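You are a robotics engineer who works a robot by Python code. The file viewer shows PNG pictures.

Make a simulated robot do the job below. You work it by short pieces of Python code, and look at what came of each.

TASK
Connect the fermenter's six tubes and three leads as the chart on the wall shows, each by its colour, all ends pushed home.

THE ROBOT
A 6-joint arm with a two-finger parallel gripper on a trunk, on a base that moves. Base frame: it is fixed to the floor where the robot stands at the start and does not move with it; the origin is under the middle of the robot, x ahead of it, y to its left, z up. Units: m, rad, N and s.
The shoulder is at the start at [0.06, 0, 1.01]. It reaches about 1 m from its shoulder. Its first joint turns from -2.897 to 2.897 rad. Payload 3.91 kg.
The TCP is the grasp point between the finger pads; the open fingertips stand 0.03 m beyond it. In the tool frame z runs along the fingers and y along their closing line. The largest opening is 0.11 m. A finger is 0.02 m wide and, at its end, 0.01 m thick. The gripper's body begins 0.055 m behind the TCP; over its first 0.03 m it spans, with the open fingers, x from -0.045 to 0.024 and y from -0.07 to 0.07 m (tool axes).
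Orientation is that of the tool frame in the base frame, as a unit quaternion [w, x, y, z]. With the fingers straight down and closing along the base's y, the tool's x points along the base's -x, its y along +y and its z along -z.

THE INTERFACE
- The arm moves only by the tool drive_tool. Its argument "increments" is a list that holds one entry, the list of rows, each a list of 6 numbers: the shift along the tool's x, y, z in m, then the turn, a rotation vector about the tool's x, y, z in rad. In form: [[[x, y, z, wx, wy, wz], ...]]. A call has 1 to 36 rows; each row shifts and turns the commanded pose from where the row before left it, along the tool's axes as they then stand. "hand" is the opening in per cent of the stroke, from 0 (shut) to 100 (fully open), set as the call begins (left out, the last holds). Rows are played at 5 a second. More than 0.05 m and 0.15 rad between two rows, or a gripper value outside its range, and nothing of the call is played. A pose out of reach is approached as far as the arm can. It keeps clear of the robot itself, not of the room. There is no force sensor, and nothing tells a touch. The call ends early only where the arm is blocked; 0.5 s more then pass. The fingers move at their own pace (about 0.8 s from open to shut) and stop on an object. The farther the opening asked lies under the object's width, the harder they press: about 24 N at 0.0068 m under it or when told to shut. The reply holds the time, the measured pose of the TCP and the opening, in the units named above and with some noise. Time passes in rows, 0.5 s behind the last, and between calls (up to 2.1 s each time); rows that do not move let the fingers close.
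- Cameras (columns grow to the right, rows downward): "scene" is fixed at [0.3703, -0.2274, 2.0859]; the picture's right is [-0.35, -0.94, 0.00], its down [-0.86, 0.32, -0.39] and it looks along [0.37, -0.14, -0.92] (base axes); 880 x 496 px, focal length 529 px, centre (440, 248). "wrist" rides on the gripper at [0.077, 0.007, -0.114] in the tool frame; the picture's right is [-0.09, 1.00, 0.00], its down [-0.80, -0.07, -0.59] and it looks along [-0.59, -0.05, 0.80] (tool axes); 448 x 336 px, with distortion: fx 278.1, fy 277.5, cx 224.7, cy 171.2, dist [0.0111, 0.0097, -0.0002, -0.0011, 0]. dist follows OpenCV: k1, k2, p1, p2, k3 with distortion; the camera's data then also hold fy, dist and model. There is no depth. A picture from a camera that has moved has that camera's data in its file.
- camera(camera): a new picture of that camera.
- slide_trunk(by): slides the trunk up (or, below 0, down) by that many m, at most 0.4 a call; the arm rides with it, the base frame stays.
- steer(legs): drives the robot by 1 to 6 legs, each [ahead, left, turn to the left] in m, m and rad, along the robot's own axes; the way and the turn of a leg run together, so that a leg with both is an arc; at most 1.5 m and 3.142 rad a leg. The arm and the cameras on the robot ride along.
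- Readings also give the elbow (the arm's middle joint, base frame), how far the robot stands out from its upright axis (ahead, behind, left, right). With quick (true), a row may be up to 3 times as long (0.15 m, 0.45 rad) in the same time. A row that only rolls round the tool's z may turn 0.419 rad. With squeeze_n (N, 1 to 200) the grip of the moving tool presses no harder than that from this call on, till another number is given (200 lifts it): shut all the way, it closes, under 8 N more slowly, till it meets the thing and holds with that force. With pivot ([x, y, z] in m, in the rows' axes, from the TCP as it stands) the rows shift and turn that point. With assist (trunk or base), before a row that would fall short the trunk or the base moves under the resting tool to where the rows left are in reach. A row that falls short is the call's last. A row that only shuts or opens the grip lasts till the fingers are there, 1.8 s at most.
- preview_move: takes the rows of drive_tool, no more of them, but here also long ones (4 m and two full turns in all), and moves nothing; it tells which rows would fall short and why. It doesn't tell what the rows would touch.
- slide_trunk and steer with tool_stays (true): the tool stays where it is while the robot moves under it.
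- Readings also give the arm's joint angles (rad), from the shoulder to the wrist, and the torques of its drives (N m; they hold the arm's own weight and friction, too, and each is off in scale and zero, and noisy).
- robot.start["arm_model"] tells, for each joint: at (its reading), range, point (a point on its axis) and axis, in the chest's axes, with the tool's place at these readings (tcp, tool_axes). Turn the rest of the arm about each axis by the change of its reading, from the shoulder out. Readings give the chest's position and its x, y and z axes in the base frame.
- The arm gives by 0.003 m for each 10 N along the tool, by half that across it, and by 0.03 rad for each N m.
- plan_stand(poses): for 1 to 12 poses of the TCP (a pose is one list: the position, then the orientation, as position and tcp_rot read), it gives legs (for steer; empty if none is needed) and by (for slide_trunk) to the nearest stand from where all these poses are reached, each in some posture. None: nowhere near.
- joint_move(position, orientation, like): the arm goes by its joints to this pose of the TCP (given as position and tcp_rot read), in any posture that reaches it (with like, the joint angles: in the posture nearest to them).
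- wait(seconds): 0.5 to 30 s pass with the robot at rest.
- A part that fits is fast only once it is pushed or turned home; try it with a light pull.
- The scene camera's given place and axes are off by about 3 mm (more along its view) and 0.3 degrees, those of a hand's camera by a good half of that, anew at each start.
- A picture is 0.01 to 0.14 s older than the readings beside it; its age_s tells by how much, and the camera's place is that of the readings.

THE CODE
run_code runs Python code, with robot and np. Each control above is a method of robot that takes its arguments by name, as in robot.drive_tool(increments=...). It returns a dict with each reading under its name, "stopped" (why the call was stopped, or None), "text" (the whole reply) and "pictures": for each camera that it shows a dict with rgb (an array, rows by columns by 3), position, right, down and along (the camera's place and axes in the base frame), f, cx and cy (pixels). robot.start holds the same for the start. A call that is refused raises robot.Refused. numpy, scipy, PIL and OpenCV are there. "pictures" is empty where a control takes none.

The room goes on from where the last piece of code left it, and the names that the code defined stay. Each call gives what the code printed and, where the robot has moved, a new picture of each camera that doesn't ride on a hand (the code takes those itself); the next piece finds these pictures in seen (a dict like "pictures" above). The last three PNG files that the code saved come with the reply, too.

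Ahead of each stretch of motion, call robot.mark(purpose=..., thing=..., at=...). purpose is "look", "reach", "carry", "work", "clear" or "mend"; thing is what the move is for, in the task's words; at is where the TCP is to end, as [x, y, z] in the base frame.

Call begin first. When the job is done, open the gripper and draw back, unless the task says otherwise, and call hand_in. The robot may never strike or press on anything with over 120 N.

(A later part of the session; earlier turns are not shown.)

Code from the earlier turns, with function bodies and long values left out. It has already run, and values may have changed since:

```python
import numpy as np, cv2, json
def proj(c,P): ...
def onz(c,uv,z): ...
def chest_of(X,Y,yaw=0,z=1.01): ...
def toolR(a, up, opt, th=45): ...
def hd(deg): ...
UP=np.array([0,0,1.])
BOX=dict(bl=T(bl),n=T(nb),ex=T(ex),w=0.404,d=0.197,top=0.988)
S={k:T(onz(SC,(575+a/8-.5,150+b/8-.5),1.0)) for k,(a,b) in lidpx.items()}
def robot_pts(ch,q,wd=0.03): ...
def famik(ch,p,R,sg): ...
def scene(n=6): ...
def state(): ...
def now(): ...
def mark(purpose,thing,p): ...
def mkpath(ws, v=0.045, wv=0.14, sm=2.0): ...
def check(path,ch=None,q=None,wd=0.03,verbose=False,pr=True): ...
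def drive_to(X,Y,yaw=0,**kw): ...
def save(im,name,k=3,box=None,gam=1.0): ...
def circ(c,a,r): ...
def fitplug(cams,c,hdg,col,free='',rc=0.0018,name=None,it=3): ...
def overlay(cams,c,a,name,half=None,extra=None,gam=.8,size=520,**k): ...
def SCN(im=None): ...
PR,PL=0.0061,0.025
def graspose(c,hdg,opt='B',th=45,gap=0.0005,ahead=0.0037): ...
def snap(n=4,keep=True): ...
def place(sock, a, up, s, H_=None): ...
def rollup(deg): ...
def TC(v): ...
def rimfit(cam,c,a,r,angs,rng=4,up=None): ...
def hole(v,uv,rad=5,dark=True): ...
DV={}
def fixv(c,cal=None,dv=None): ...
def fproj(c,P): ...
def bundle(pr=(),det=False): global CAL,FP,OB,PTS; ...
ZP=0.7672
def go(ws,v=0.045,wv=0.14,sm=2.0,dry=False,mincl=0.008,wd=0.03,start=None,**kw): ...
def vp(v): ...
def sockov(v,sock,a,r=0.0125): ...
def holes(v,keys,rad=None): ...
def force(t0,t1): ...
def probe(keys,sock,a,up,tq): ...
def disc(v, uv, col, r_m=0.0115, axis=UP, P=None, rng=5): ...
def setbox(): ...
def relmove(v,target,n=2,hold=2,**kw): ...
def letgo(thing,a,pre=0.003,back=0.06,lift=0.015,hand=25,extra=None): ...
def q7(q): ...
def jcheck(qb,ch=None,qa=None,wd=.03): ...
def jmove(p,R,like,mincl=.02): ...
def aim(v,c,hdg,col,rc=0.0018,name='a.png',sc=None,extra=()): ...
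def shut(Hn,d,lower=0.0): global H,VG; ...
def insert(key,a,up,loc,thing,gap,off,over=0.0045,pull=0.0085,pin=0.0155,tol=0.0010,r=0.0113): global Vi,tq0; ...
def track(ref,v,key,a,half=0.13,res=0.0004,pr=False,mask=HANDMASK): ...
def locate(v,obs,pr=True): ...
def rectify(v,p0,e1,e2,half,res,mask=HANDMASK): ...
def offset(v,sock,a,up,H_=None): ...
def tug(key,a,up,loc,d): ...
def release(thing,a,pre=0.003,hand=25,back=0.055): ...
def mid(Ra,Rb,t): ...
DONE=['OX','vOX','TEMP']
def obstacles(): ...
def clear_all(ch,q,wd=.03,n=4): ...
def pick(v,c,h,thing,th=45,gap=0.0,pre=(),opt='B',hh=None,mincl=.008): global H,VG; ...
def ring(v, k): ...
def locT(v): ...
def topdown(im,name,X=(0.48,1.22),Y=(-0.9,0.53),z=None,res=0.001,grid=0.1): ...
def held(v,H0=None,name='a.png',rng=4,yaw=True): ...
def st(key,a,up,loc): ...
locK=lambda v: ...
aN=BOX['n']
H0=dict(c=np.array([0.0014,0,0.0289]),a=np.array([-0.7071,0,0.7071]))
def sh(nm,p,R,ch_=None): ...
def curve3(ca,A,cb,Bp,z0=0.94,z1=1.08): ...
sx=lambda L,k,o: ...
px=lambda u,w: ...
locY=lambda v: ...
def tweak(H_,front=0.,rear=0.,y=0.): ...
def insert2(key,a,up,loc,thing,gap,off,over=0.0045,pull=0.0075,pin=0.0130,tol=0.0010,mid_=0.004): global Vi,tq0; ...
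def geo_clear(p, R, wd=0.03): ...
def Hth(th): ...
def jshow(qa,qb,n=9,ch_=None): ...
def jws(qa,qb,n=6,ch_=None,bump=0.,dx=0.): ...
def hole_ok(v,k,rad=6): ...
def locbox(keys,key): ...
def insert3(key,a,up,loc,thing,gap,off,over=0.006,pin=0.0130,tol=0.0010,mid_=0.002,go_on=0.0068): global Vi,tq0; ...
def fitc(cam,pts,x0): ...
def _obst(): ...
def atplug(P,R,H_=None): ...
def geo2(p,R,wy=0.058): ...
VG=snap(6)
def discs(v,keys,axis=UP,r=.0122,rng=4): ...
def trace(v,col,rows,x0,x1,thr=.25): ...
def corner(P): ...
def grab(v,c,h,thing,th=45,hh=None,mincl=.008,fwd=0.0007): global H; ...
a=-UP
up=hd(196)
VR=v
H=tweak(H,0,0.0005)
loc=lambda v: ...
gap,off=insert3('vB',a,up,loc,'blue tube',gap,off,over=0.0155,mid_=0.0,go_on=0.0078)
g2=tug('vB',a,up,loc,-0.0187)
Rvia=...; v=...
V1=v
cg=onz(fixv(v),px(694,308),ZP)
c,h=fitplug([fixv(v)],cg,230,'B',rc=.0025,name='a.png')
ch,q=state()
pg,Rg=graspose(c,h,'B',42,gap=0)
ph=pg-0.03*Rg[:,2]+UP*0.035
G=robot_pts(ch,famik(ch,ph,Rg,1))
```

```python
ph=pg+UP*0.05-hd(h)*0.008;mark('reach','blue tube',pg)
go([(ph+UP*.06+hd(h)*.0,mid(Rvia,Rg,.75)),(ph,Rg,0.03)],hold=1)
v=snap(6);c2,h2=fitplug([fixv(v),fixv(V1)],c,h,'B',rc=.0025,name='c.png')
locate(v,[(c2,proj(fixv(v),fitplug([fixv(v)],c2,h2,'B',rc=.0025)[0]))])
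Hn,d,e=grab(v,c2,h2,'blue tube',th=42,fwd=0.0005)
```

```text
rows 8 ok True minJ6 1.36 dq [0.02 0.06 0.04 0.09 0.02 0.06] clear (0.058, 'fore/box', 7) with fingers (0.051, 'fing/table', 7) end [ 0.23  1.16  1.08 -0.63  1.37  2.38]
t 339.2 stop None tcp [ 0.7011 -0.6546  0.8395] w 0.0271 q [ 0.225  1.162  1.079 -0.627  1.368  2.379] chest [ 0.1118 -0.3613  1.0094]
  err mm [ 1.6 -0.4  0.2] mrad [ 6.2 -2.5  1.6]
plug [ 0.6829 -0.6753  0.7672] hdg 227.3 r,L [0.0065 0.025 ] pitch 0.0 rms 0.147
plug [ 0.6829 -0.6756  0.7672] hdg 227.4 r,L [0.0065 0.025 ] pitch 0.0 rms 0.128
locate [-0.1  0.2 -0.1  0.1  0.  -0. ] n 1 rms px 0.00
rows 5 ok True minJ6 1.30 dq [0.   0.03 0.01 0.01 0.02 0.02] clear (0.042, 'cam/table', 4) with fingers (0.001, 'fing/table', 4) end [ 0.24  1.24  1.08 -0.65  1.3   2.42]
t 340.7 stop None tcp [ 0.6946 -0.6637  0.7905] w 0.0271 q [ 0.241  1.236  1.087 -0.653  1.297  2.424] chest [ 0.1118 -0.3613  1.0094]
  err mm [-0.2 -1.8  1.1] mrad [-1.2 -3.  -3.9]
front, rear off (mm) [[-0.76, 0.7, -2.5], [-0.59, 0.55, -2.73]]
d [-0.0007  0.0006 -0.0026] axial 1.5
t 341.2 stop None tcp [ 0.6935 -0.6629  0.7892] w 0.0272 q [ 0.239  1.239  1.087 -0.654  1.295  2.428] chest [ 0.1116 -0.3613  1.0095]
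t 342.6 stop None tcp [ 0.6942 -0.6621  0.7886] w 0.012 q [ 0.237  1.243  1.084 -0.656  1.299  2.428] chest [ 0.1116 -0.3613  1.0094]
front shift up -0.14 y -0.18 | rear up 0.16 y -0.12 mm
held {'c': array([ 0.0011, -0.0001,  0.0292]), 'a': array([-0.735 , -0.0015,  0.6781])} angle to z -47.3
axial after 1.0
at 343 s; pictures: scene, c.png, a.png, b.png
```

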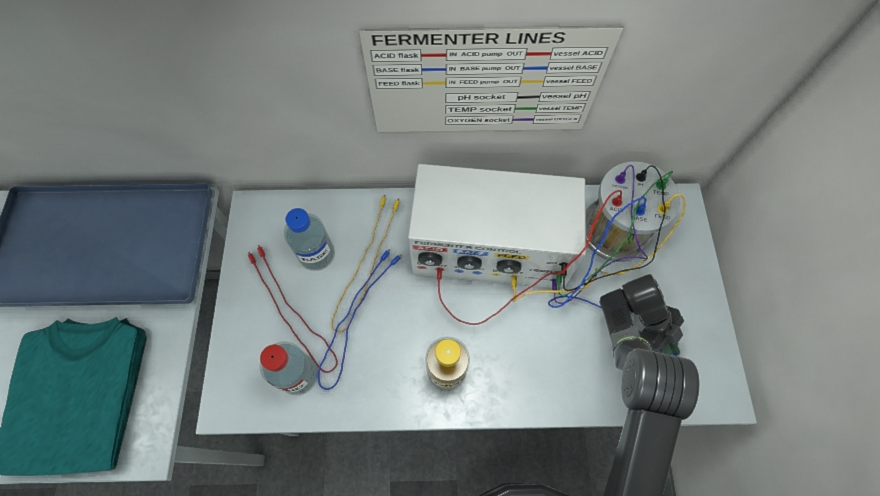

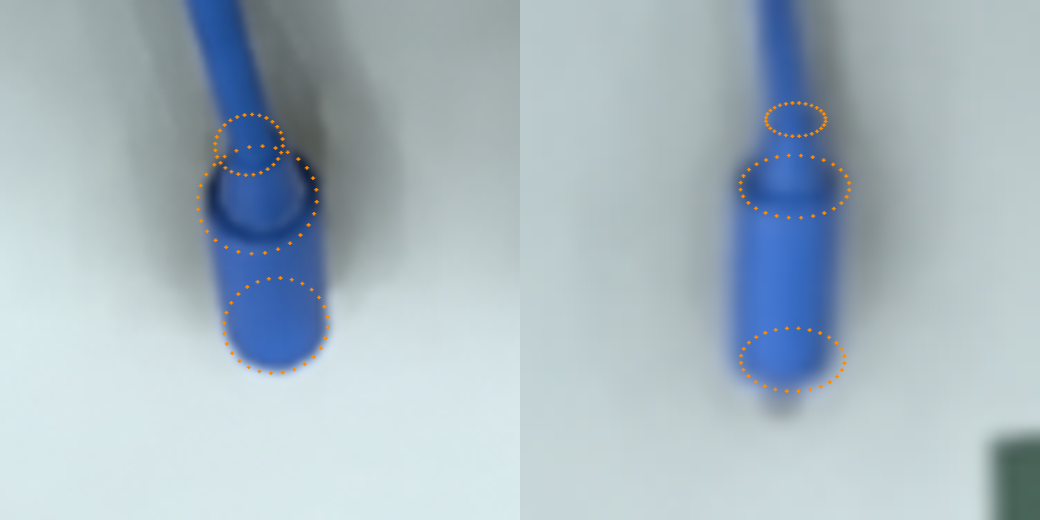

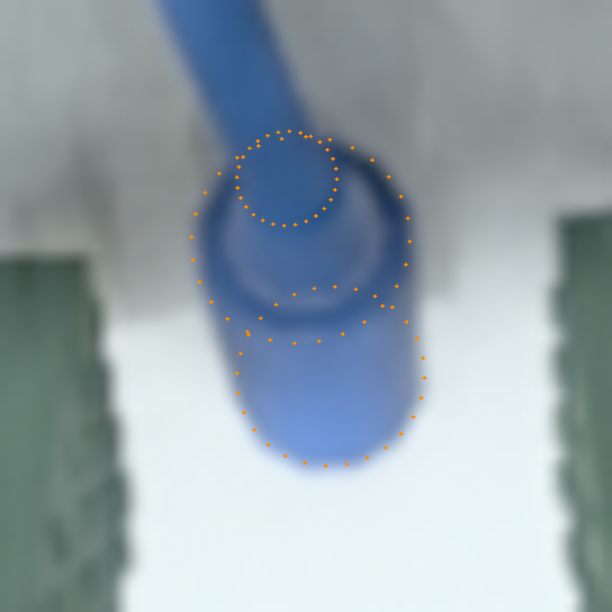

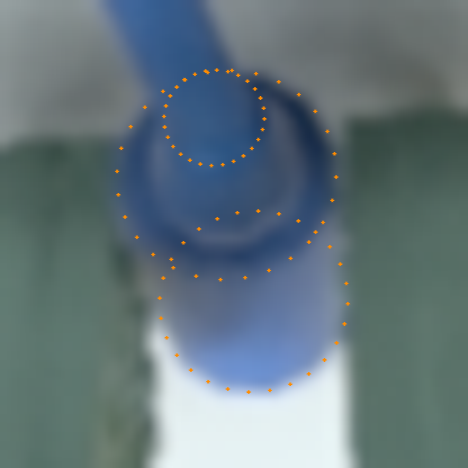

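```python
a=aN;up=rollup(-40);ch,q=state();pa,Ra=now()
pv,Rv_=place(S['Bout']+up*.001,a,up,0.026);pv2,Rv2=place(S['Bout']+UP*.05-BOX['ex']*.02,a,up,0.04)
def tR(hdg,th,roll=0): return toolR(hd(hdg),UP*np.cos(np.radians(roll))+hd(hdg+90)*np.sin(np.radians(roll)),'B',th)
ws=[(pa+UP*.04+hd(227)*.005,Ra,0.035),atplug((0.64,-0.62,0.92),tR(245,35)),atplug((0.655,-0.50,1.0),tR(290,18)),atplug((0.70,-0.37,1.01),tR(335,14,-12)),atplug((0.77,-0.26,0.98),tR(353,28,-33)),(pv2,Rv2),(pv,Rv_,0.025)]
path=go(ws,dry=True,wd=.013);ok,qs,cl=check(path,pr=False)
for (p_,R_),q_ in list(zip(path,qs))[::2]: a_=R_@H['a'];print(p_.round(3),q_.round(2),'hdg %.0f pitch %.0f'%(np.degrees(np.arctan2(a_[1],a_[0])),np.degrees(np.arcsin(a_[2]))),clear_all(ch,q_,n=1))
```

```text
rows 27 ok True minJ6 0.32 dq [0.03 0.12 0.12 0.36 0.11 0.35] clear (0.012, 'cam/fY', 26) with fingers (0.009, 'fing/table', 0) end [-0.11  0.99  1.34  1.96  0.33 -1.31]
[ 0.695 -0.663  0.789] [ 0.24  1.24  1.08 -0.66  1.3   2.43] hdg -133 pitch -0 [(-0.001, 'fing/table')]
[ 0.69  -0.662  0.824] [ 0.24  1.17  1.13 -0.65  1.31  2.39] hdg -132 pitch -1 [(0.035, 'fing/table')]
[ 0.665 -0.631  0.897] [ 0.2   0.94  1.35 -0.66  1.21  2.29] hdg -122 pitch -5 [(0.104, 'fore/box')]
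[ 0.648 -0.592  0.954] [ 0.15  0.74  1.5  -0.63  1.13  2.11] hdg -110 pitch -10 [(0.134, 'cam/box')]
[ 0.649 -0.555  0.982] [ 0.1   0.63  1.56 -0.56  1.05  1.86] hdg -95 pitch -15 [(0.157, 'cam/box')]
[ 0.651 -0.517  1.01 ] [ 0.05  0.53  1.58 -0.44  1.01  1.58] hdg -80 pitch -21 [(0.172, 'body/box')]
[ 0.657 -0.479  1.029] [ 0.01  0.47  1.57 -0.32  0.97  1.29] hdg -64 pitch -26 [(0.176, 'fing/plug_pH')]
[ 0.671 -0.438  1.033] [-0.03  0.45  1.57 -0.19  0.9   1.02] hdg -47 pitch -28 [(0.149, 'fing/plug_pH')]
[ 0.684 -0.398  1.036] [-0.06  0.44  1.54 -0.04  0.87  0.71] hdg -29 pitch -28 [(0.134, 'fing/plug_pH')]
[ 0.706 -0.351  1.03 ] [-0.09  0.47  1.51  0.17  0.78  0.42] hdg -14 pitch -25 [(0.124, 'fing/plug_pH')]
[ 0.743 -0.293  1.009] [-0.11  0.54  1.48  0.54  0.61  0.06] hdg -3 pitch -16 [(0.103, 'fing/plug_pH')]
[ 0.781 -0.25   0.956] [-0.13  0.69  1.45  0.99  0.4  -0.36] hdg -2 pitch -7 [(0.053, 'fing/pumpY')]
[ 0.816 -0.218  0.889] [-0.1   0.87  1.39  1.71  0.32 -1.06] hdg -7 pitch -1 [(0.023, 'cam/fY')]
[ 0.831 -0.202  0.848] [-0.11  0.98  1.35  1.94  0.33 -1.29] hdg -7 pitch -0 [(0.013, 'cam/fY')]
at 343 s; pictures: none, as the robot has not moved
```

```python
cl1=np.array([0.965,0.05,ZP]);cl2=np.array([0.953,0.018,ZP])
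for X,Y in ((0.20,-0.20),(0.20,-0.08),(0.12,-0.10),(0.20,0.02)):
    c_=chest_of(X,Y);print('stand',X,Y)
    for nm,(p_,R_) in [('Bout',place(S['Bout'],aN,rollup(-40),0.0)),('Bout26',(pv,Rv_)),('Bin',place(S['Bin'],aN,rollup(-62),0.015,Hth(40))),('lb1',graspose(cl1,-35)),('lb2',graspose(cl2,-35,'B',40)),('fB200',place(S['fB'],-UP,hd(200),0,H0)),('fB230',place(S['fB'],-UP,hd(230),0,H0))]:
        q_=famik(c_,p_,R_,1);print('  ',nm,None if q_ is None else (q_.round(2),[x for x in clear_all(c_,q_,n=4) if not x[1].startswith('fing')][:2]))
```

```text
stand 0.2 -0.2
   Bout (array([ 0.21,  0.93,  1.52,  1.81,  0.58, -1.41]), [(0.009, 'body/pumpY'), (0.02, 'body/plug_Yout')])
   Bout26 (array([ 0.23,  0.91,  1.6 ,  1.87,  0.6 , -1.5 ]), [(0.012, 'cam/fY'), (0.035, 'body/pumpY')])
   Bin (array([ 0.24,  1.04,  1.53,  1.92,  0.92, -1.32]), [(0.009, 'cam/fY'), (0.031, 'body/pumpY')])
   lb1 (array([-0.59,  1.29,  1.04, -1.1 ,  0.83,  1.99]), [(0.035, 'cam/table'), (0.048, 'body/fB')])
   lb2 (array([-0.54,  1.23,  1.13, -1.03,  0.75,  1.93]), [(0.026, 'body/box'), (0.048, 'cam/table')])
   fB200 (array([-0.68,  0.99,  0.87, -0.44,  0.57, -2.52]), [(0.074, 'body/fB'), (0.123, 'wrist/fB')])
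   fB230 (array([-0.56,  0.99,  0.73,  0.35,  0.69,  2.64]), [(0.074, 'body/fB'), (0.123, 'wrist/fB')])
stand 0.2 -0.08
   Bout (array([ 0.42,  0.96,  1.41,  1.54,  0.71, -1.26]), [(0.009, 'body/pumpY'), (0.02, 'body/plug_Yout')])
   Bout26 (array([ 0.44,  0.94,  1.49,  1.57,  0.72, -1.33]), [(0.012, 'cam/fY'), (0.035, 'body/pumpY')])
   Bin (array([ 0.44,  1.06,  1.41,  1.67,  1.01, -1.17]), [(0.009, 'cam/fY'), (0.031, 'body/pumpY')])
   lb1 (array([-0.4 ,  1.2 ,  1.28, -1.35,  0.66,  2.14]), [(0.035, 'cam/table'), (0.048, 'body/fB')])
   lb2 (array([-0.34,  1.16,  1.34, -1.27,  0.58,  2.04]), [(0.026, 'body/box'), (0.048, 'cam/table')])
   fB200 (array([-0.53,  0.86,  1.12, -0.32,  0.41, -2.71]), [(0.074, 'body/fB'), (0.123, 'wrist/fB')])
   fB230 (array([-0.38,  0.88,  0.91,  0.54,  0.7 ,  2.35]), [(0.074, 'body/fB'), (0.123, 'wrist/fB')])
stand 0.12 -0.1
   Bout (array([ 0.31,  1.04,  1.19,  1.42,  0.64, -1.02]), [(0.009, 'body/pumpY'), (0.02, 'body/plug_Yout')])
   Bout26 (array([ 0.33,  1.01,  1.28,  1.48,  0.65, -1.11]), [(0.012, 'cam/fY'), (0.035, 'body/pumpY')])
   Bin (array([ 0.35,  1.13,  1.19,  1.65,  0.93, -1.  ]), [(0.009, 'cam/fY'), (0.031, 'body/pumpY')])
   lb1 (array([-0.4 ,  1.35,  0.9 , -1.08,  0.75,  1.79]), [(0.035, 'cam/table'), (0.043, 'fore/fR')])
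   lb2 (array([-0.36,  1.3 ,  0.96, -0.98,  0.69,  1.69]), [(0.026, 'body/box'), (0.048, 'cam/table')])
   fB200 (array([-0.5 ,  1.05,  0.72, -0.19,  0.61, -2.88]), [(0.074, 'body/fB'), (0.123, 'wrist/fB')])
   fB230 (array([-0.37,  1.09,  0.51,  0.46,  0.87,  2.46]), [(0.074, 'body/fB'), (0.123, 'wrist/fB')])
stand 0.2 0.02
   Bout (array([ 0.57,  1.02,  1.26,  1.35,  0.83, -1.14]), [(0.009, 'body/pumpY'), (0.02, 'body/plug_Yout')])
   Bout26 (array([ 0.59,  0.99,  1.33,  1.38,  0.84, -1.2 ]), [(0.012, 'cam/fY'), (0.035, 'body/pumpY')])
   Bin (array([ 0.59,  1.11,  1.25,  1.5 ,  1.11, -1.05]), [(0.009, 'cam/fY'), (0.031, 'body/pumpY')])
   lb1 (array([-0.21,  1.16,  1.4 , -1.6 ,  0.55,  2.26]), [(0.035, 'cam/table'), (0.048, 'body/fB')])
   lb2 (array([-0.16,  1.13,  1.43, -1.5 ,  0.46,  2.12]), [(0.026, 'body/box'), (0.048, 'cam/table')])
   fB200 None
   fB230 (array([-0.22,  0.83,  0.98,  0.66,  0.77,  2.14]), [(0.074, 'body/fB'), (0.123, 'wrist/fB')])
at 343 s; pictures: none, as the robot has not moved
```

```python
w2=atplug((0.615,-0.63,0.99),tR(275,22))
ws1=[(pa+UP*.04+hd(227)*.005,Ra,0.035),atplug((0.635,-0.66,0.91),tR(243,35)),w2]
q1=check(go(ws1,dry=True,wd=.013),pr=False)[1][-1];c_=chest_of(0.20,-0.12);p2=w2[0]+(c_[0]-ch[0])*[1,1,0]
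ws2=[atplug((0.72,-0.32,1.0),tR(328,12,-12)),atplug((0.775,-0.255,0.97),tR(352,28,-33)),(pv2,Rv2),(pv,Rv_,0.025)]
path=mkpath([(p2,w2[1])]+ws2);ok,qs,cl=check(path,c_,q1,wd=.013)
for (p_,R_),q_ in list(zip(path,qs))[::2]: a_=R_@H['a'];print(p_.round(3),q_.round(2),'hdg %.0f pitch %.0f'%(np.degrees(np.arctan2(a_[1],a_[0])),np.degrees(np.arcsin(a_[2]))),clear_all(c_,q_,n=1))
if ok and cl>0.008 and np.abs(qs[:,4]).min()>0.4:
    mark('carry','blue tube',place(S['Bout'],a,up,0.02)[0]);go(ws1,wd=.013);drive_to(0.20,-0.12)
    go(ws2[:2],wd=.013,hold=1)
    v=snap(4);save(v['rgb'],'b.png',k=3,gam=.8);sc=scene(6);save(sc,'a.png',k=5,box=(400,200,680,400),gam=.8)
```

```text
rows 11 ok True minJ6 0.95 dq [0.01 0.12 0.12 0.06 0.07 0.16] clear (0.049, 'cam/table', 0) with fingers (0.008, 'fing/table', 0) end [ 0.28  0.52  1.58 -0.45  0.95  1.46]
rows 18 ok True minJ6 0.68 dq [0.02 0.09 0.02 0.24 0.07 0.22] clear (0.012, 'cam/fY', 17) with fingers (0.012, 'cam/fY', 17) end [ 0.37  0.92  1.53  1.67  0.68 -1.39]
[ 0.703 -0.379  1.017] [ 0.28  0.52  1.58 -0.45  0.95  1.46] hdg -85 pitch -21 [(0.111, 'fing/plug_pH')]
[ 0.704 -0.371  1.019] [ 0.28  0.49  1.6  -0.38  0.9   1.3 ] hdg -77 pitch -23 [(0.108, 'fing/plug_pH')]
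[ 0.707 -0.355  1.022] [ 0.29  0.46  1.6  -0.21  0.85  0.93] hdg -61 pitch -26 [(0.108, 'fing/plug_pH')]
[ 0.71  -0.339  1.025] [ 0.32  0.44  1.58 -0.    0.86  0.53] hdg -43 pitch -29 [(0.116, 'fing/plug_pH')]
[ 0.715 -0.322  1.026] [0.35 0.44 1.54 0.2  0.91 0.14] hdg -26 pitch -29 [(0.126, 'fing/plug_pH')]
[ 0.736 -0.295  1.01 ] [ 0.39  0.48  1.53  0.52  0.87 -0.24] hdg -11 pitch -22 [(0.108, 'fing/plug_pH')]
[ 0.763 -0.266  0.985] [ 0.43  0.56  1.53  0.87  0.86 -0.64] hdg -2 pitch -12 [(0.081, 'fing/pumpY')]
[ 0.8   -0.232  0.92 ] [ 0.41  0.72  1.56  1.31  0.72 -1.04] hdg -5 pitch -3 [(0.033, 'fing/pumpY')]
[ 0.825 -0.208  0.865] [ 0.39  0.87  1.55  1.61  0.69 -1.32] hdg -7 pitch -0 [(0.016, 'cam/fY')]
[ 0.833 -0.2    0.843] [ 0.37  0.92  1.53  1.67  0.68 -1.39] hdg -7 pitch 0 [(0.012, 'cam/fY')]
rows 11 ok True minJ6 0.95 dq [0.01 0.12 0.12 0.06 0.07 0.16] clear (0.049, 'cam/table', 0) with fingers (0.008, 'fing/table', 0) end [ 0.28  0.52  1.58 -0.45  0.95  1.46]
t 345.1 stop None tcp [ 0.613  -0.6195  1.0172] w 0.012 q [ 0.274  0.517  1.585 -0.449  0.953  1.461] chest [ 0.1102 -0.3625  1.0096]
  err mm [-1.1  0.9 -0.5] mrad [0.2 3.1 1.5]
t 347.5 stop None tcp [ 0.7021 -0.3683  1.0169] w 0.012 q [ 0.274  0.517  1.583 -0.449  0.955  1.463] chest [ 0.1997 -0.1108  1.0096]
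rows 13 ok True minJ6 0.85 dq [0.02 0.03 0.02 0.18 0.04 0.21] clear (0.112, 'body/plug_pH', 12) with fingers (0.085, 'fing/pumpY', 12) end [ 0.46  0.56  1.5   0.86  0.92 -0.66]
t 350.5 stop None tcp [ 0.76   -0.268   0.9907] w 0.0121 q [ 0.468  0.56   1.499  0.871  0.92  -0.67 ] chest [ 0.1998 -0.111   1.0096]
  err mm [-1.1 -1.1 -1.3] mrad [ 4.9 -2.2  1.2]
at 351 s; pictures: scene, b.png, a.png
```

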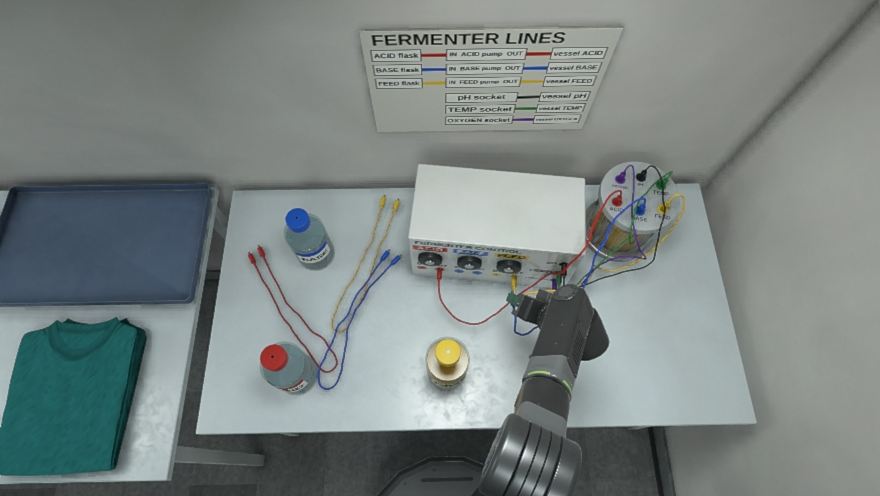

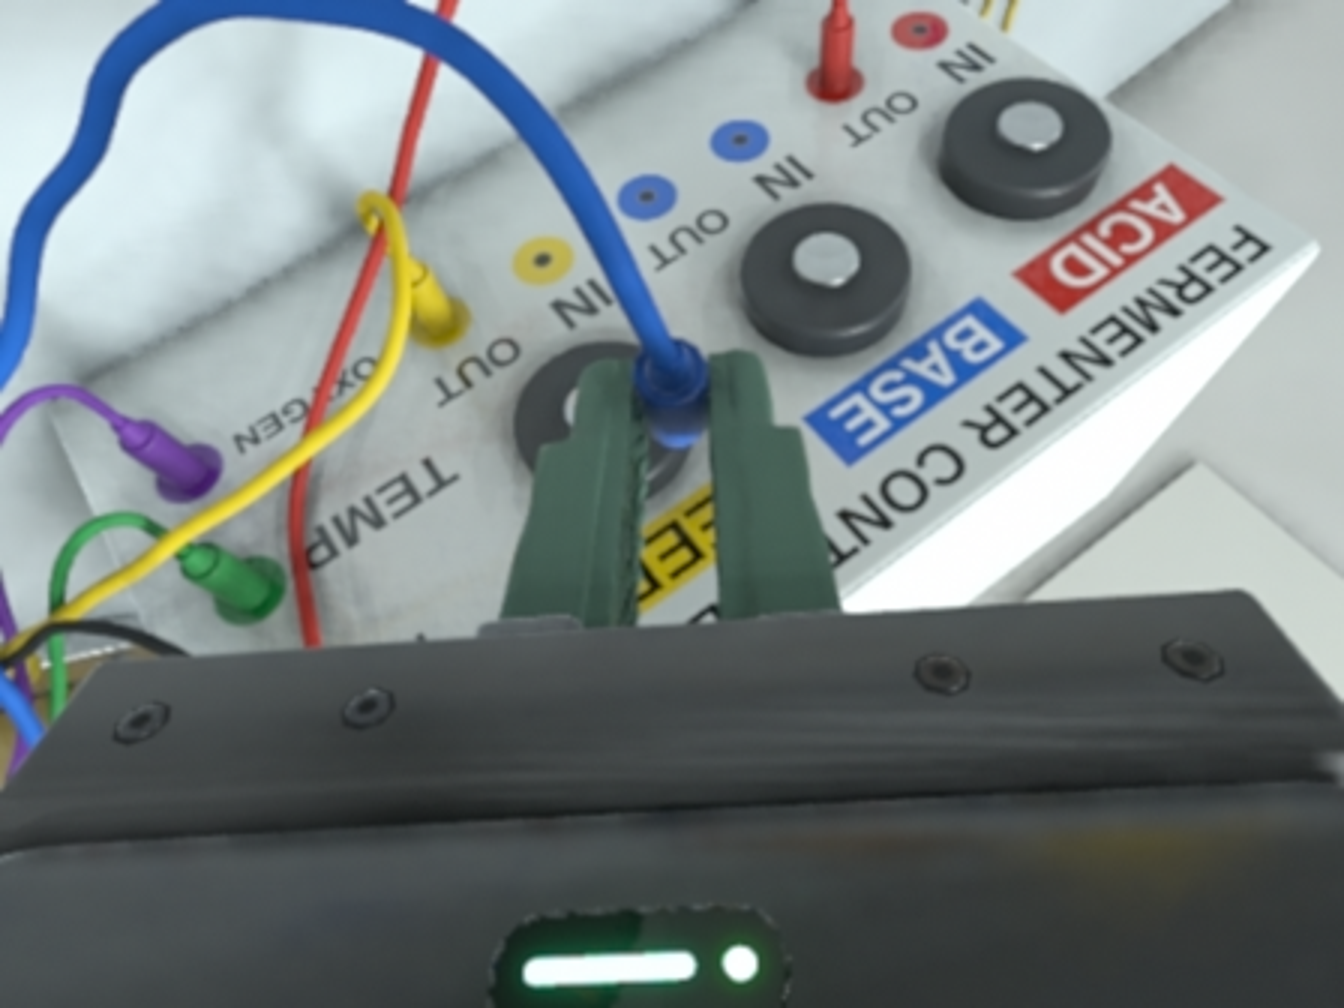

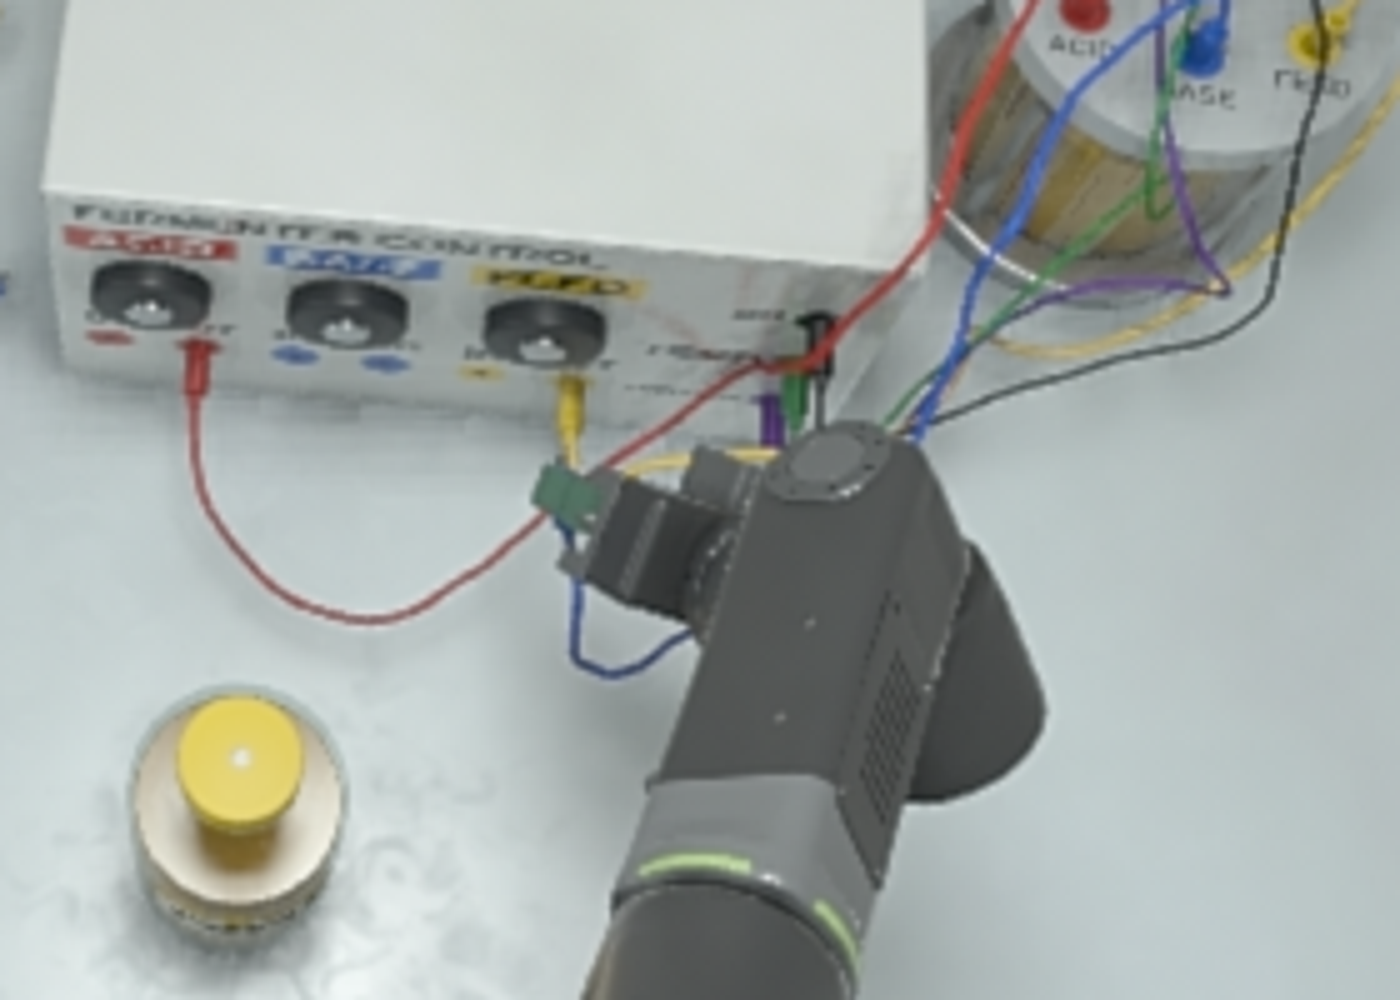

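```python
go(ws2[2:],wd=.013,hold=2)
v=snap(6);save(v['rgb'],'b.png',k=3,gam=.8);VR=v
ob=[hole_ok(v,'Bin'),hole_ok(v,'Rin')]+discs(v,['Rout','Yout'],axis=a,r=.0118);locate(v,ob);print([(k,(proj(fixv(v),S[k])-u).round(2)) for k,u in ob]);gap,off=offset(v,S['Bout'],a,up)
overlay([TC(VG),TC(v)],H['c'],H['a'],'a.png',half=30,size=540,gam=.6,extra=sockov(v,S['Bout'],a,.0118))
```

```text
rows 7 ok True minJ6 0.69 dq [0.01 0.09 0.02 0.24 0.08 0.21] clear (0.012, 'cam/fY', 6) with fingers (0.012, 'cam/fY', 6) end [ 0.39  0.92  1.52  1.64  0.69 -1.37]
t 352.4 stop None tcp [ 0.8324 -0.2014  0.8451] w 0.012 q [ 0.393  0.918  1.524  1.635  0.681 -1.361] chest [ 0.2002 -0.1109  1.0096]
  err mm [-0.3 -1.8  1.7] mrad [-7.5  4.4 -1.5]
locate [  1.    0.4   1.5 -15.9   0.1   1.9] n 4 rms px 0.66
[('Bin', array([-1.39, -0.73])), ('Rin', array([0.61, 0.5 ])), ('Rout', array([-0.27, -0.26])), ('Yout', array([0.46, 0.37]))]
gap 25.2 mm | pin tip off: up 4.90 left 0.44 mm | tilt up -0.1 left -0.0 deg
at 352 s; pictures: scene, b.png, a.png
```

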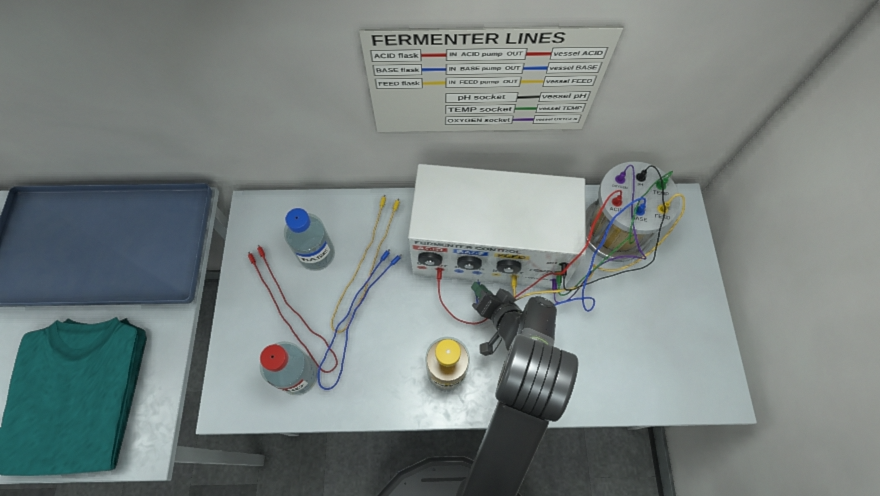

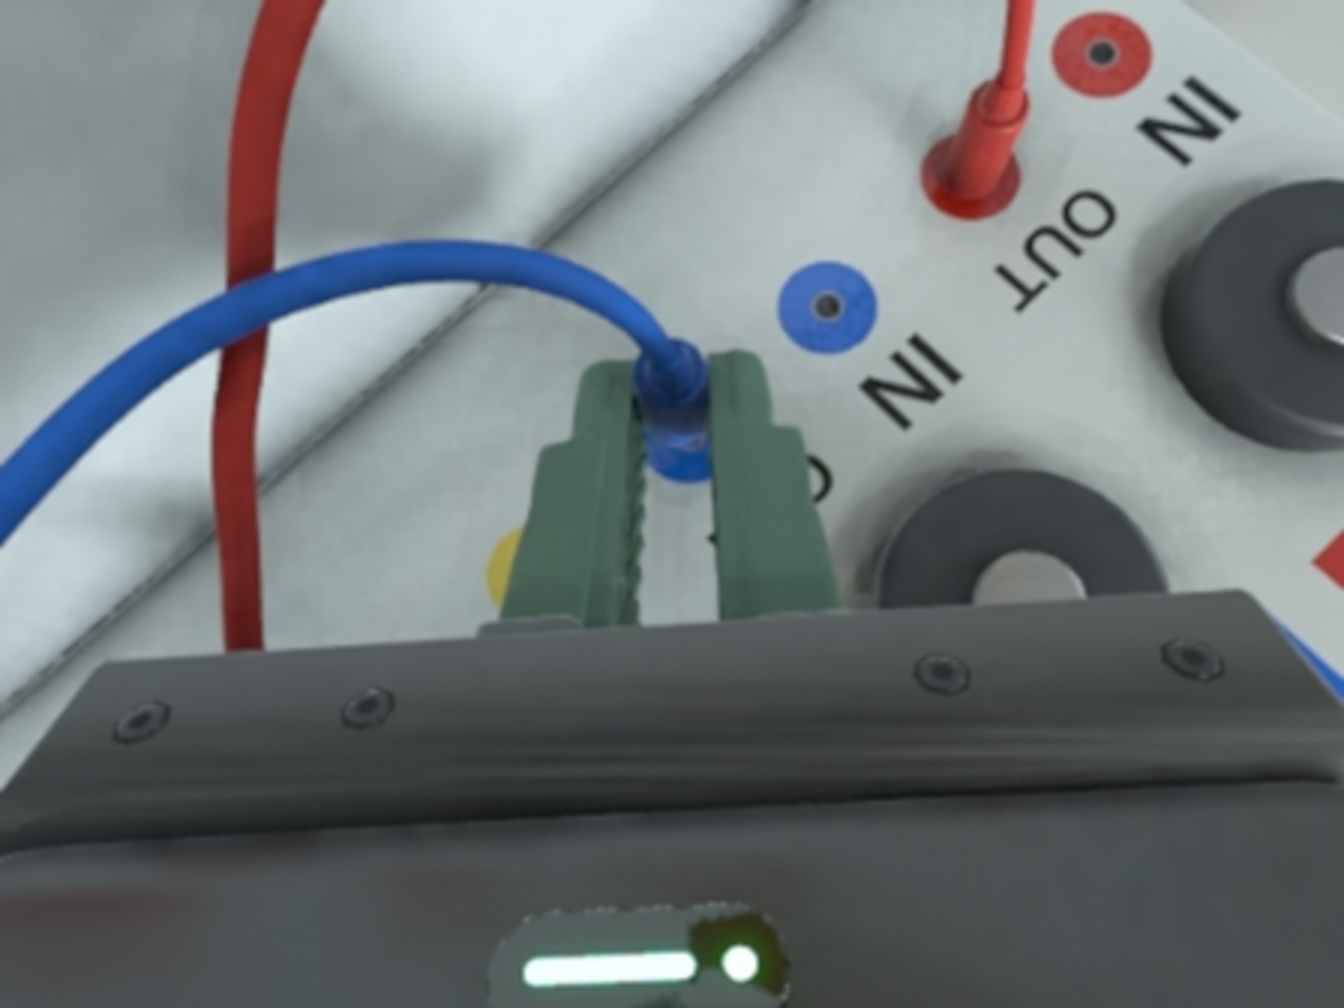

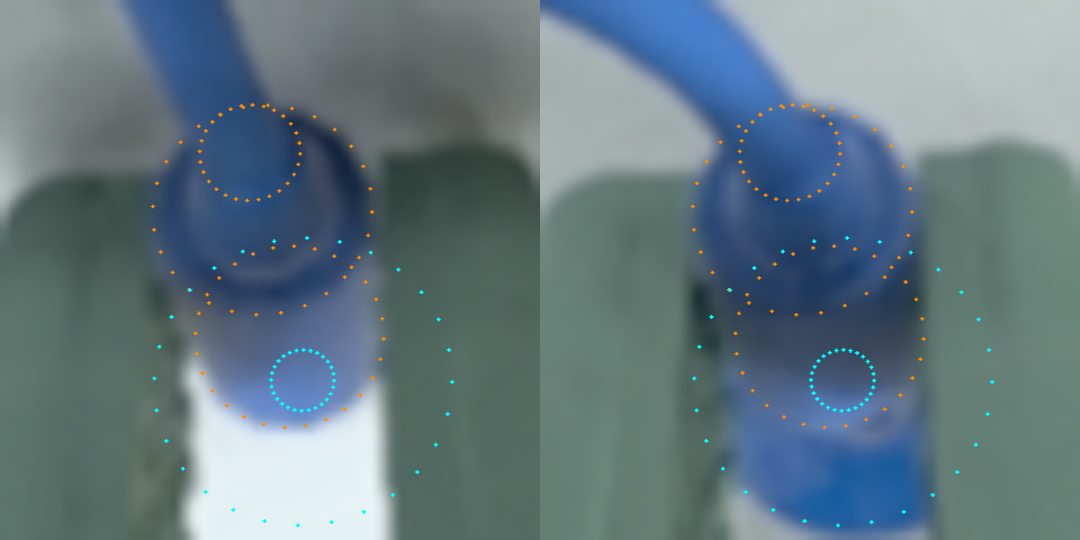

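```python
DV.pop(v['id'])
ob=[hole_ok(v,'Bin'),hole_ok(v,'Rin')]+discs(v,['Rout'],axis=a,r=.0118);locate(v,ob);print([(k,(proj(fixv(v),S[k])-u).round(2)) for k,u in ob]);gap,off=offset(v,S['Bout'],a,up)
overlay([TC(v)],H['c'],H['a'],'a.png',half=30,size=540,gam=.6,extra=sockov(v,S['Bout'],a,.0118))
overlay([fixv(v)],S['Rout']-a*(PL/2+.0005),a,'c.png',half=30,size=600,gam=.7,r=.0062,rc=.0025,extra=[circ(S['Rout'],a,.0118)])
```

```text
locate [-0.2 -0.3 -0.2  0.6 -0.  -0.2] n 3 rms px 0.08
[('Bin', array([-0.09,  0.03])), ('Rin', array([0.03, 0.09])), ('Rout', array([ 0.05, -0.12]))]
gap 26.3 mm | pin tip off: up 4.10 left -1.09 mm | tilt up -0.1 left -0.2 deg
at 352 s; pictures: a.png, c.png
```

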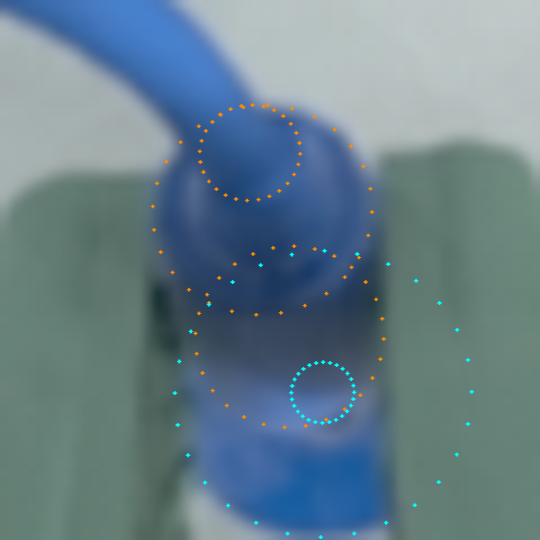

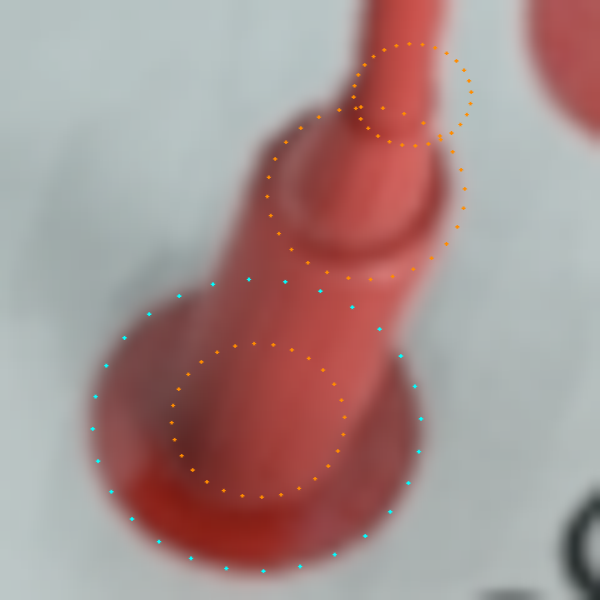

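```python
loc=lambda v:locbox(['Bin','Rin'],'Bout')(v)+discs(v,['Rout'],axis=aN,r=.0118,rng=5)
gap,off=insert3('Bout',a,up,loc,'blue tube',gap,off,over=0.0075)
```

```text
t 353.5 stop None tcp [ 0.8468 -0.2     0.8417] w 0.012 q [ 0.375  0.937  1.484  1.623  0.667 -1.33 ] chest [ 0.2002 -0.1109  1.0096]
gap 12.0 mm | pin tip off: up -0.53 left -0.17 mm | tilt up -0.1 left -0.2 deg
t 355.4 stop None tcp [ 0.854  -0.2006  0.8416] w 0.0126 q [ 0.368  0.942  1.461  1.6    0.663 -1.297] chest [ 0.1997 -0.1109  1.0096]
gap 5.6 mm | pin tip off: up -0.45 left 0.17 mm | tilt up -0.3 left -0.3 deg
   force [ 8.4  0.4 -2.7] along 8.3
t 356.3 stop None tcp [ 0.8592 -0.2017  0.8414] w 0.0125 q [ 0.363  0.951  1.438  1.58   0.661 -1.269] chest [ 0.1991 -0.1114  1.0094]
gap -0.9 mm | pin tip off: up -0.64 left -0.07 mm | tilt up -0.5 left -0.2 deg
   force [13.6 -0.1 -3.4] along 13.5
commanded gap -7.5
at 356 s; pictures: scene, b.png
```

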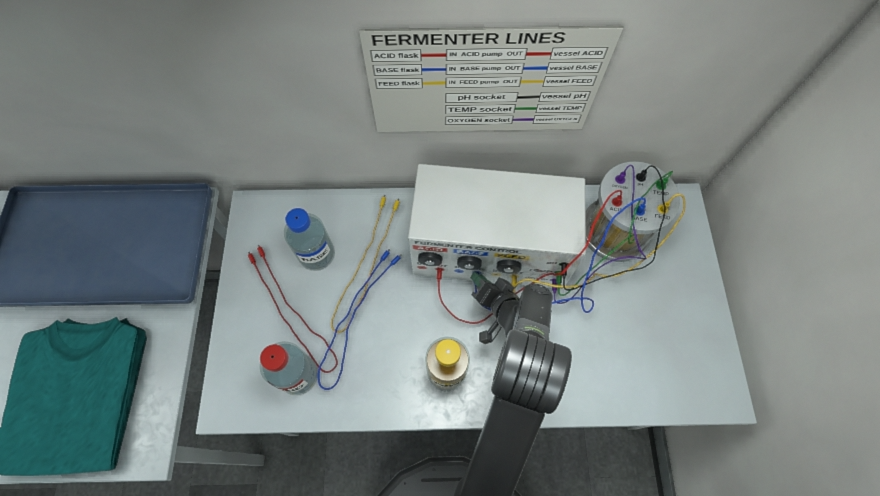

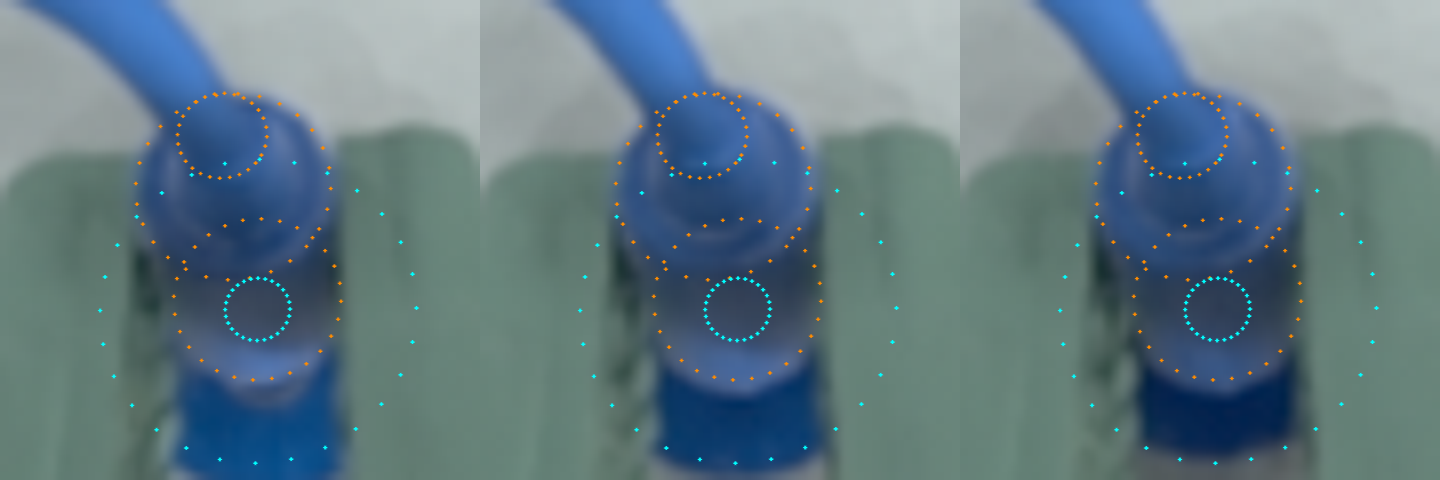

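```python
g1=tug('Bout',a,up,loc,0.003)
if abs(g1-gap)<0.0008: g2=tug('Bout',a,up,loc,-(0.0105+g1+0.0022))
```

```text
t 357.0 stop None tcp [ 0.8594 -0.2019  0.8415] w 0.0125 q [ 0.363  0.951  1.431  1.564  0.661 -1.251] chest [ 0.1985 -0.1113  1.0094]
gap -1.0 mm | pin tip off: up -0.49 left 0.02 mm | tilt up -0.9 left -0.2 deg
   force [21.  -1.2 -3.6] along 21.0
t 357.9 stop None tcp [ 0.8587 -0.2013  0.841 ] w 0.0125 q [ 0.367  0.948  1.454  1.618  0.658 -1.307] chest [ 0.201  -0.1125  1.0114]
gap -0.5 mm | pin tip off: up -0.11 left -0.05 mm | tilt up 0.3 left -0.4 deg
   force [-5.3  3.3 -2. ] along -5.7
at 358 s; pictures: scene
```

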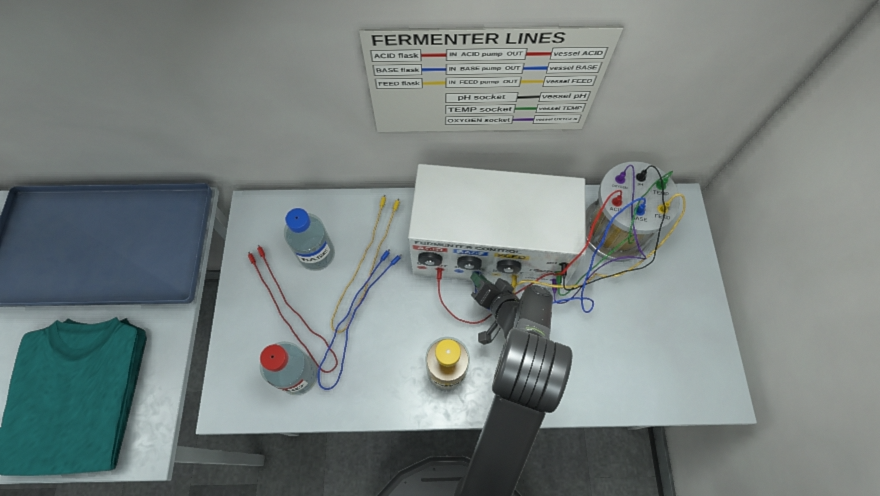

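```python
sc=scene(10);scL=sc;SS=SCN(sc);topdown(sc,'a.png',X=(0.52,1.2),Y=(-0.15,0.5),res=0.0007)
cl1,hl1=fitplug([SS],cl1,-35,'B',rc=.0025,name='b.png');cl2,hl2=fitplug([SS],cl2,-40,'B',rc=.0025,name='c.png')
```

```text
plug [0.9672 0.0478 0.7672] hdg -34.0 r,L [0.0065 0.025 ] pitch 0.0 rms 0.098
plug [0.953  0.0196 0.7672] hdg -43.2 r,L [0.0065 0.025 ] pitch 0.0 rms 0.095
at 358 s; pictures: a.png, b.png, c.png
```

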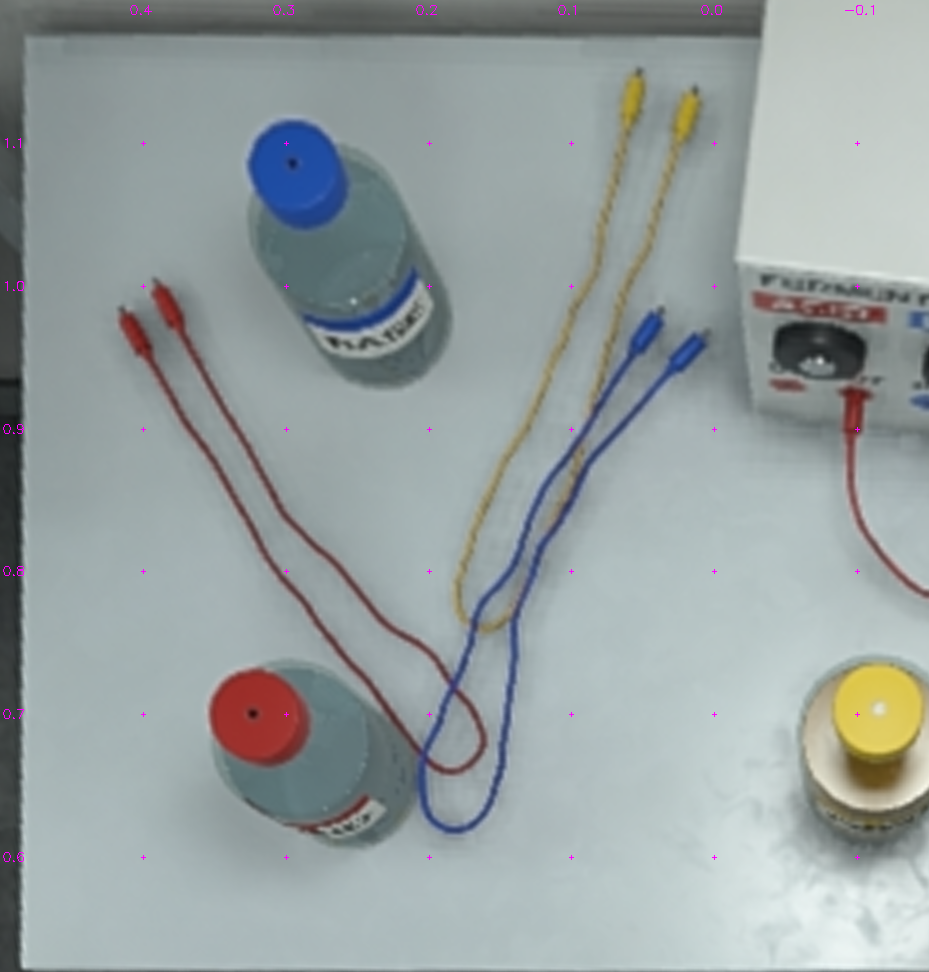

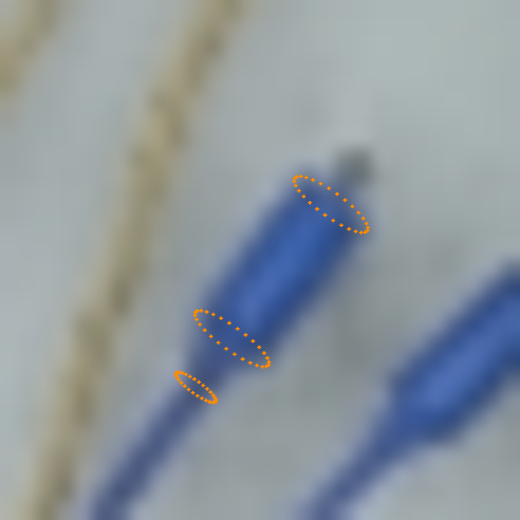

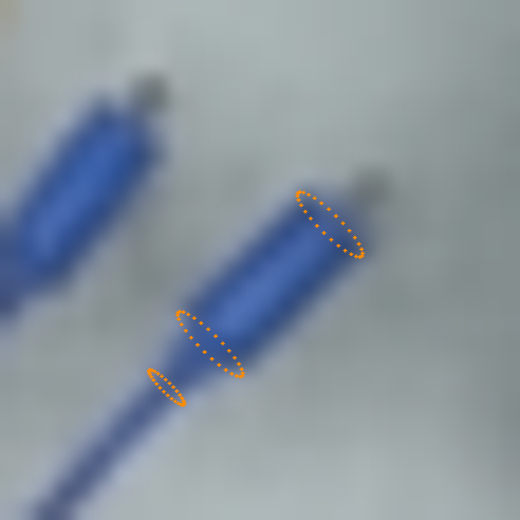

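```python
for k,uv in (('fB',(297.3,217.5)),('fR',(272.5,356.5))):
    u=hole(dict(rgb=sc),np.array(uv),3);S[k]=onz(SS,u,0.9812);print(k,u,S[k])
DONE.append('Bout');OB=obstacles()
ch,q=state();pa,Ra=now();pg,Rg=graspose(cl1,hl1,gap=0);ph=pg-0.045*Rg[:,2]+UP*0.025
pb=pa-0.06*Ra[:,2];qa=famik(ch,pb,Ra,1);qh=famik(ch,ph+UP*.04,Rg,1);print(qa,qh)
Rs=[w[1] for w in jws(qa,qh,6,ch)]
Ps=[(0.81,-0.21,0.95),(0.805,-0.16,0.99),(0.805,-0.08,0.995),(0.825,0.01,0.975),(0.875,0.07,0.935)]
wsx=[(np.array(P),R_) for P,R_ in zip(Ps,Rs)]+[(ph+UP*.03-hd(hl1)*.005,Rg),(ph,Rg,0.03)]
path=mkpath([(pa,Ra),(pb,Ra,0.025)]+wsx);ok,qs,cl=check(path)
for (p_,R_),q_ in list(zip(path,qs))[::3]: print(p_.round(3),q_.round(2),clear_all(ch,q_,n=2))
```

```text
fB [296.1509 217.2982] [0.9786 0.2333 0.9812]
fR [271.9556 356.2746] [0.6558 0.2565 0.9812]
[ 0.4393  0.8399  1.5588  1.5587  0.706  -1.3018] [-0.4994  1.0285  1.3167 -1.1548  0.7608  1.9658]
rows 20 ok True minJ6 0.66 dq [0.12 0.07 0.05 0.27 0.11 0.32] clear (0.013, 'body/pumpY', 0) with fingers (0.008, 'fing/box', 0) end [-0.49  1.09  1.32 -1.23  0.73  2.06]
[ 0.859 -0.201  0.842] [ 0.37  0.95  1.45  1.62  0.66 -1.31] [(0.004, 'fing/box'), (0.01, 'body/pumpY')]
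[ 0.824 -0.219  0.87 ] [ 0.42  0.86  1.53  1.55  0.69 -1.28] [(0.019, 'fing/pumpB'), (0.025, 'cam/fY')]
[ 0.81  -0.208  0.944] [ 0.32  0.69  1.43  0.89  0.86 -0.48] [(0.035, 'fing/pumpB'), (0.041, 'fing/pumpY')]
[ 0.805 -0.143  0.99 ] [0.08 0.63 1.33 0.4  1.07 0.16] [(0.067, 'body/box'), (0.067, 'fing/pumpB')]
[ 0.816 -0.03   0.984] [-0.27  0.69  1.3  -0.05  1.1   0.77] [(0.063, 'body/box'), (0.07, 'fing/pumpR')]
[0.868 0.059 0.94 ] [-0.5   0.88  1.23 -0.51  1.01  1.32] [(0.066, 'fing/box'), (0.072, 'fing/pumpR')]
[0.917 0.078 0.873] [-0.51  1.04  1.32 -1.12  0.76  1.95] [(0.048, 'fore/fR'), (0.05, 'wrist/fR')]
at 358 s; pictures: none, as the robot has not moved
```

```python
p_,R_=release('blue tube',a,pre=0.002,hand=21,back=0.06)
go([(p_-0.06*R_[:,2],R_,0.025)],mincl=.003)
v=snap(4);save(v['rgb'],'c.png',k=2,gam=.8)
mark('reach','blue tube',pg);go(wsx,hold=1,hand=19)
v=snap(6);save(v['rgb'],'b.png',k=3,gam=.8)
c,h=aim(v,cl1,hl1,'B',rc=.0025,sc=scL)
```

```text
t 358.9 stop None tcp [ 0.8585 -0.1999  0.8427] w 0.0233 q [ 0.367  0.948  1.452  1.607  0.663 -1.302] chest [ 0.2003 -0.1121  1.0102]
rows 5 ok True minJ6 0.66 dq [0.02 0.04 0.03 0.02 0.02 0.  ] clear (0.014, 'body/pumpY', 0) with fingers (0.009, 'fing/box', 0) end [ 0.44  0.84  1.56  1.55  0.71 -1.3 ]
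t 360.4 stop None tcp [ 0.8169 -0.2222  0.8757] w 0.0233 q [ 0.436  0.841  1.55   1.546  0.71  -1.288] chest [ 0.2003 -0.1122  1.0102]
  err mm [ 3.1  0.1 -1.3] mrad [ 0.7  2.6 -0.6]
rows 18 ok True minJ6 0.70 dq [0.12 0.07 0.05 0.24 0.11 0.3 ] clear (0.027, 'cam/fY', 0) with fingers (0.024, 'fing/pumpB', 0) end [-0.49  1.09  1.32 -1.23  0.73  2.05]
t 365.0 stop None tcp [0.9215 0.0751 0.8438] w 0.021 q [-0.489  1.086  1.337 -1.229  0.723  2.059] chest [ 0.2007 -0.1093  1.0097]
  err mm [-2.6 -1.1 -1.5] mrad [ 0.8  6.  -0.1]
plug [0.9672 0.0478 0.7672] hdg -34.0 r,L [0.0065 0.025 ] pitch 0.0 rms 0.098
plug [0.9688 0.0476 0.7672] hdg -33.7 r,L [0.0065 0.025 ] pitch 0.0 rms 0.124
locate [-0.5 -0.5 -0.2 -0.2  0.2 -0.2] n 1 rms px 0.01
at 365 s; pictures: scene, c.png, b.png, a.png
```

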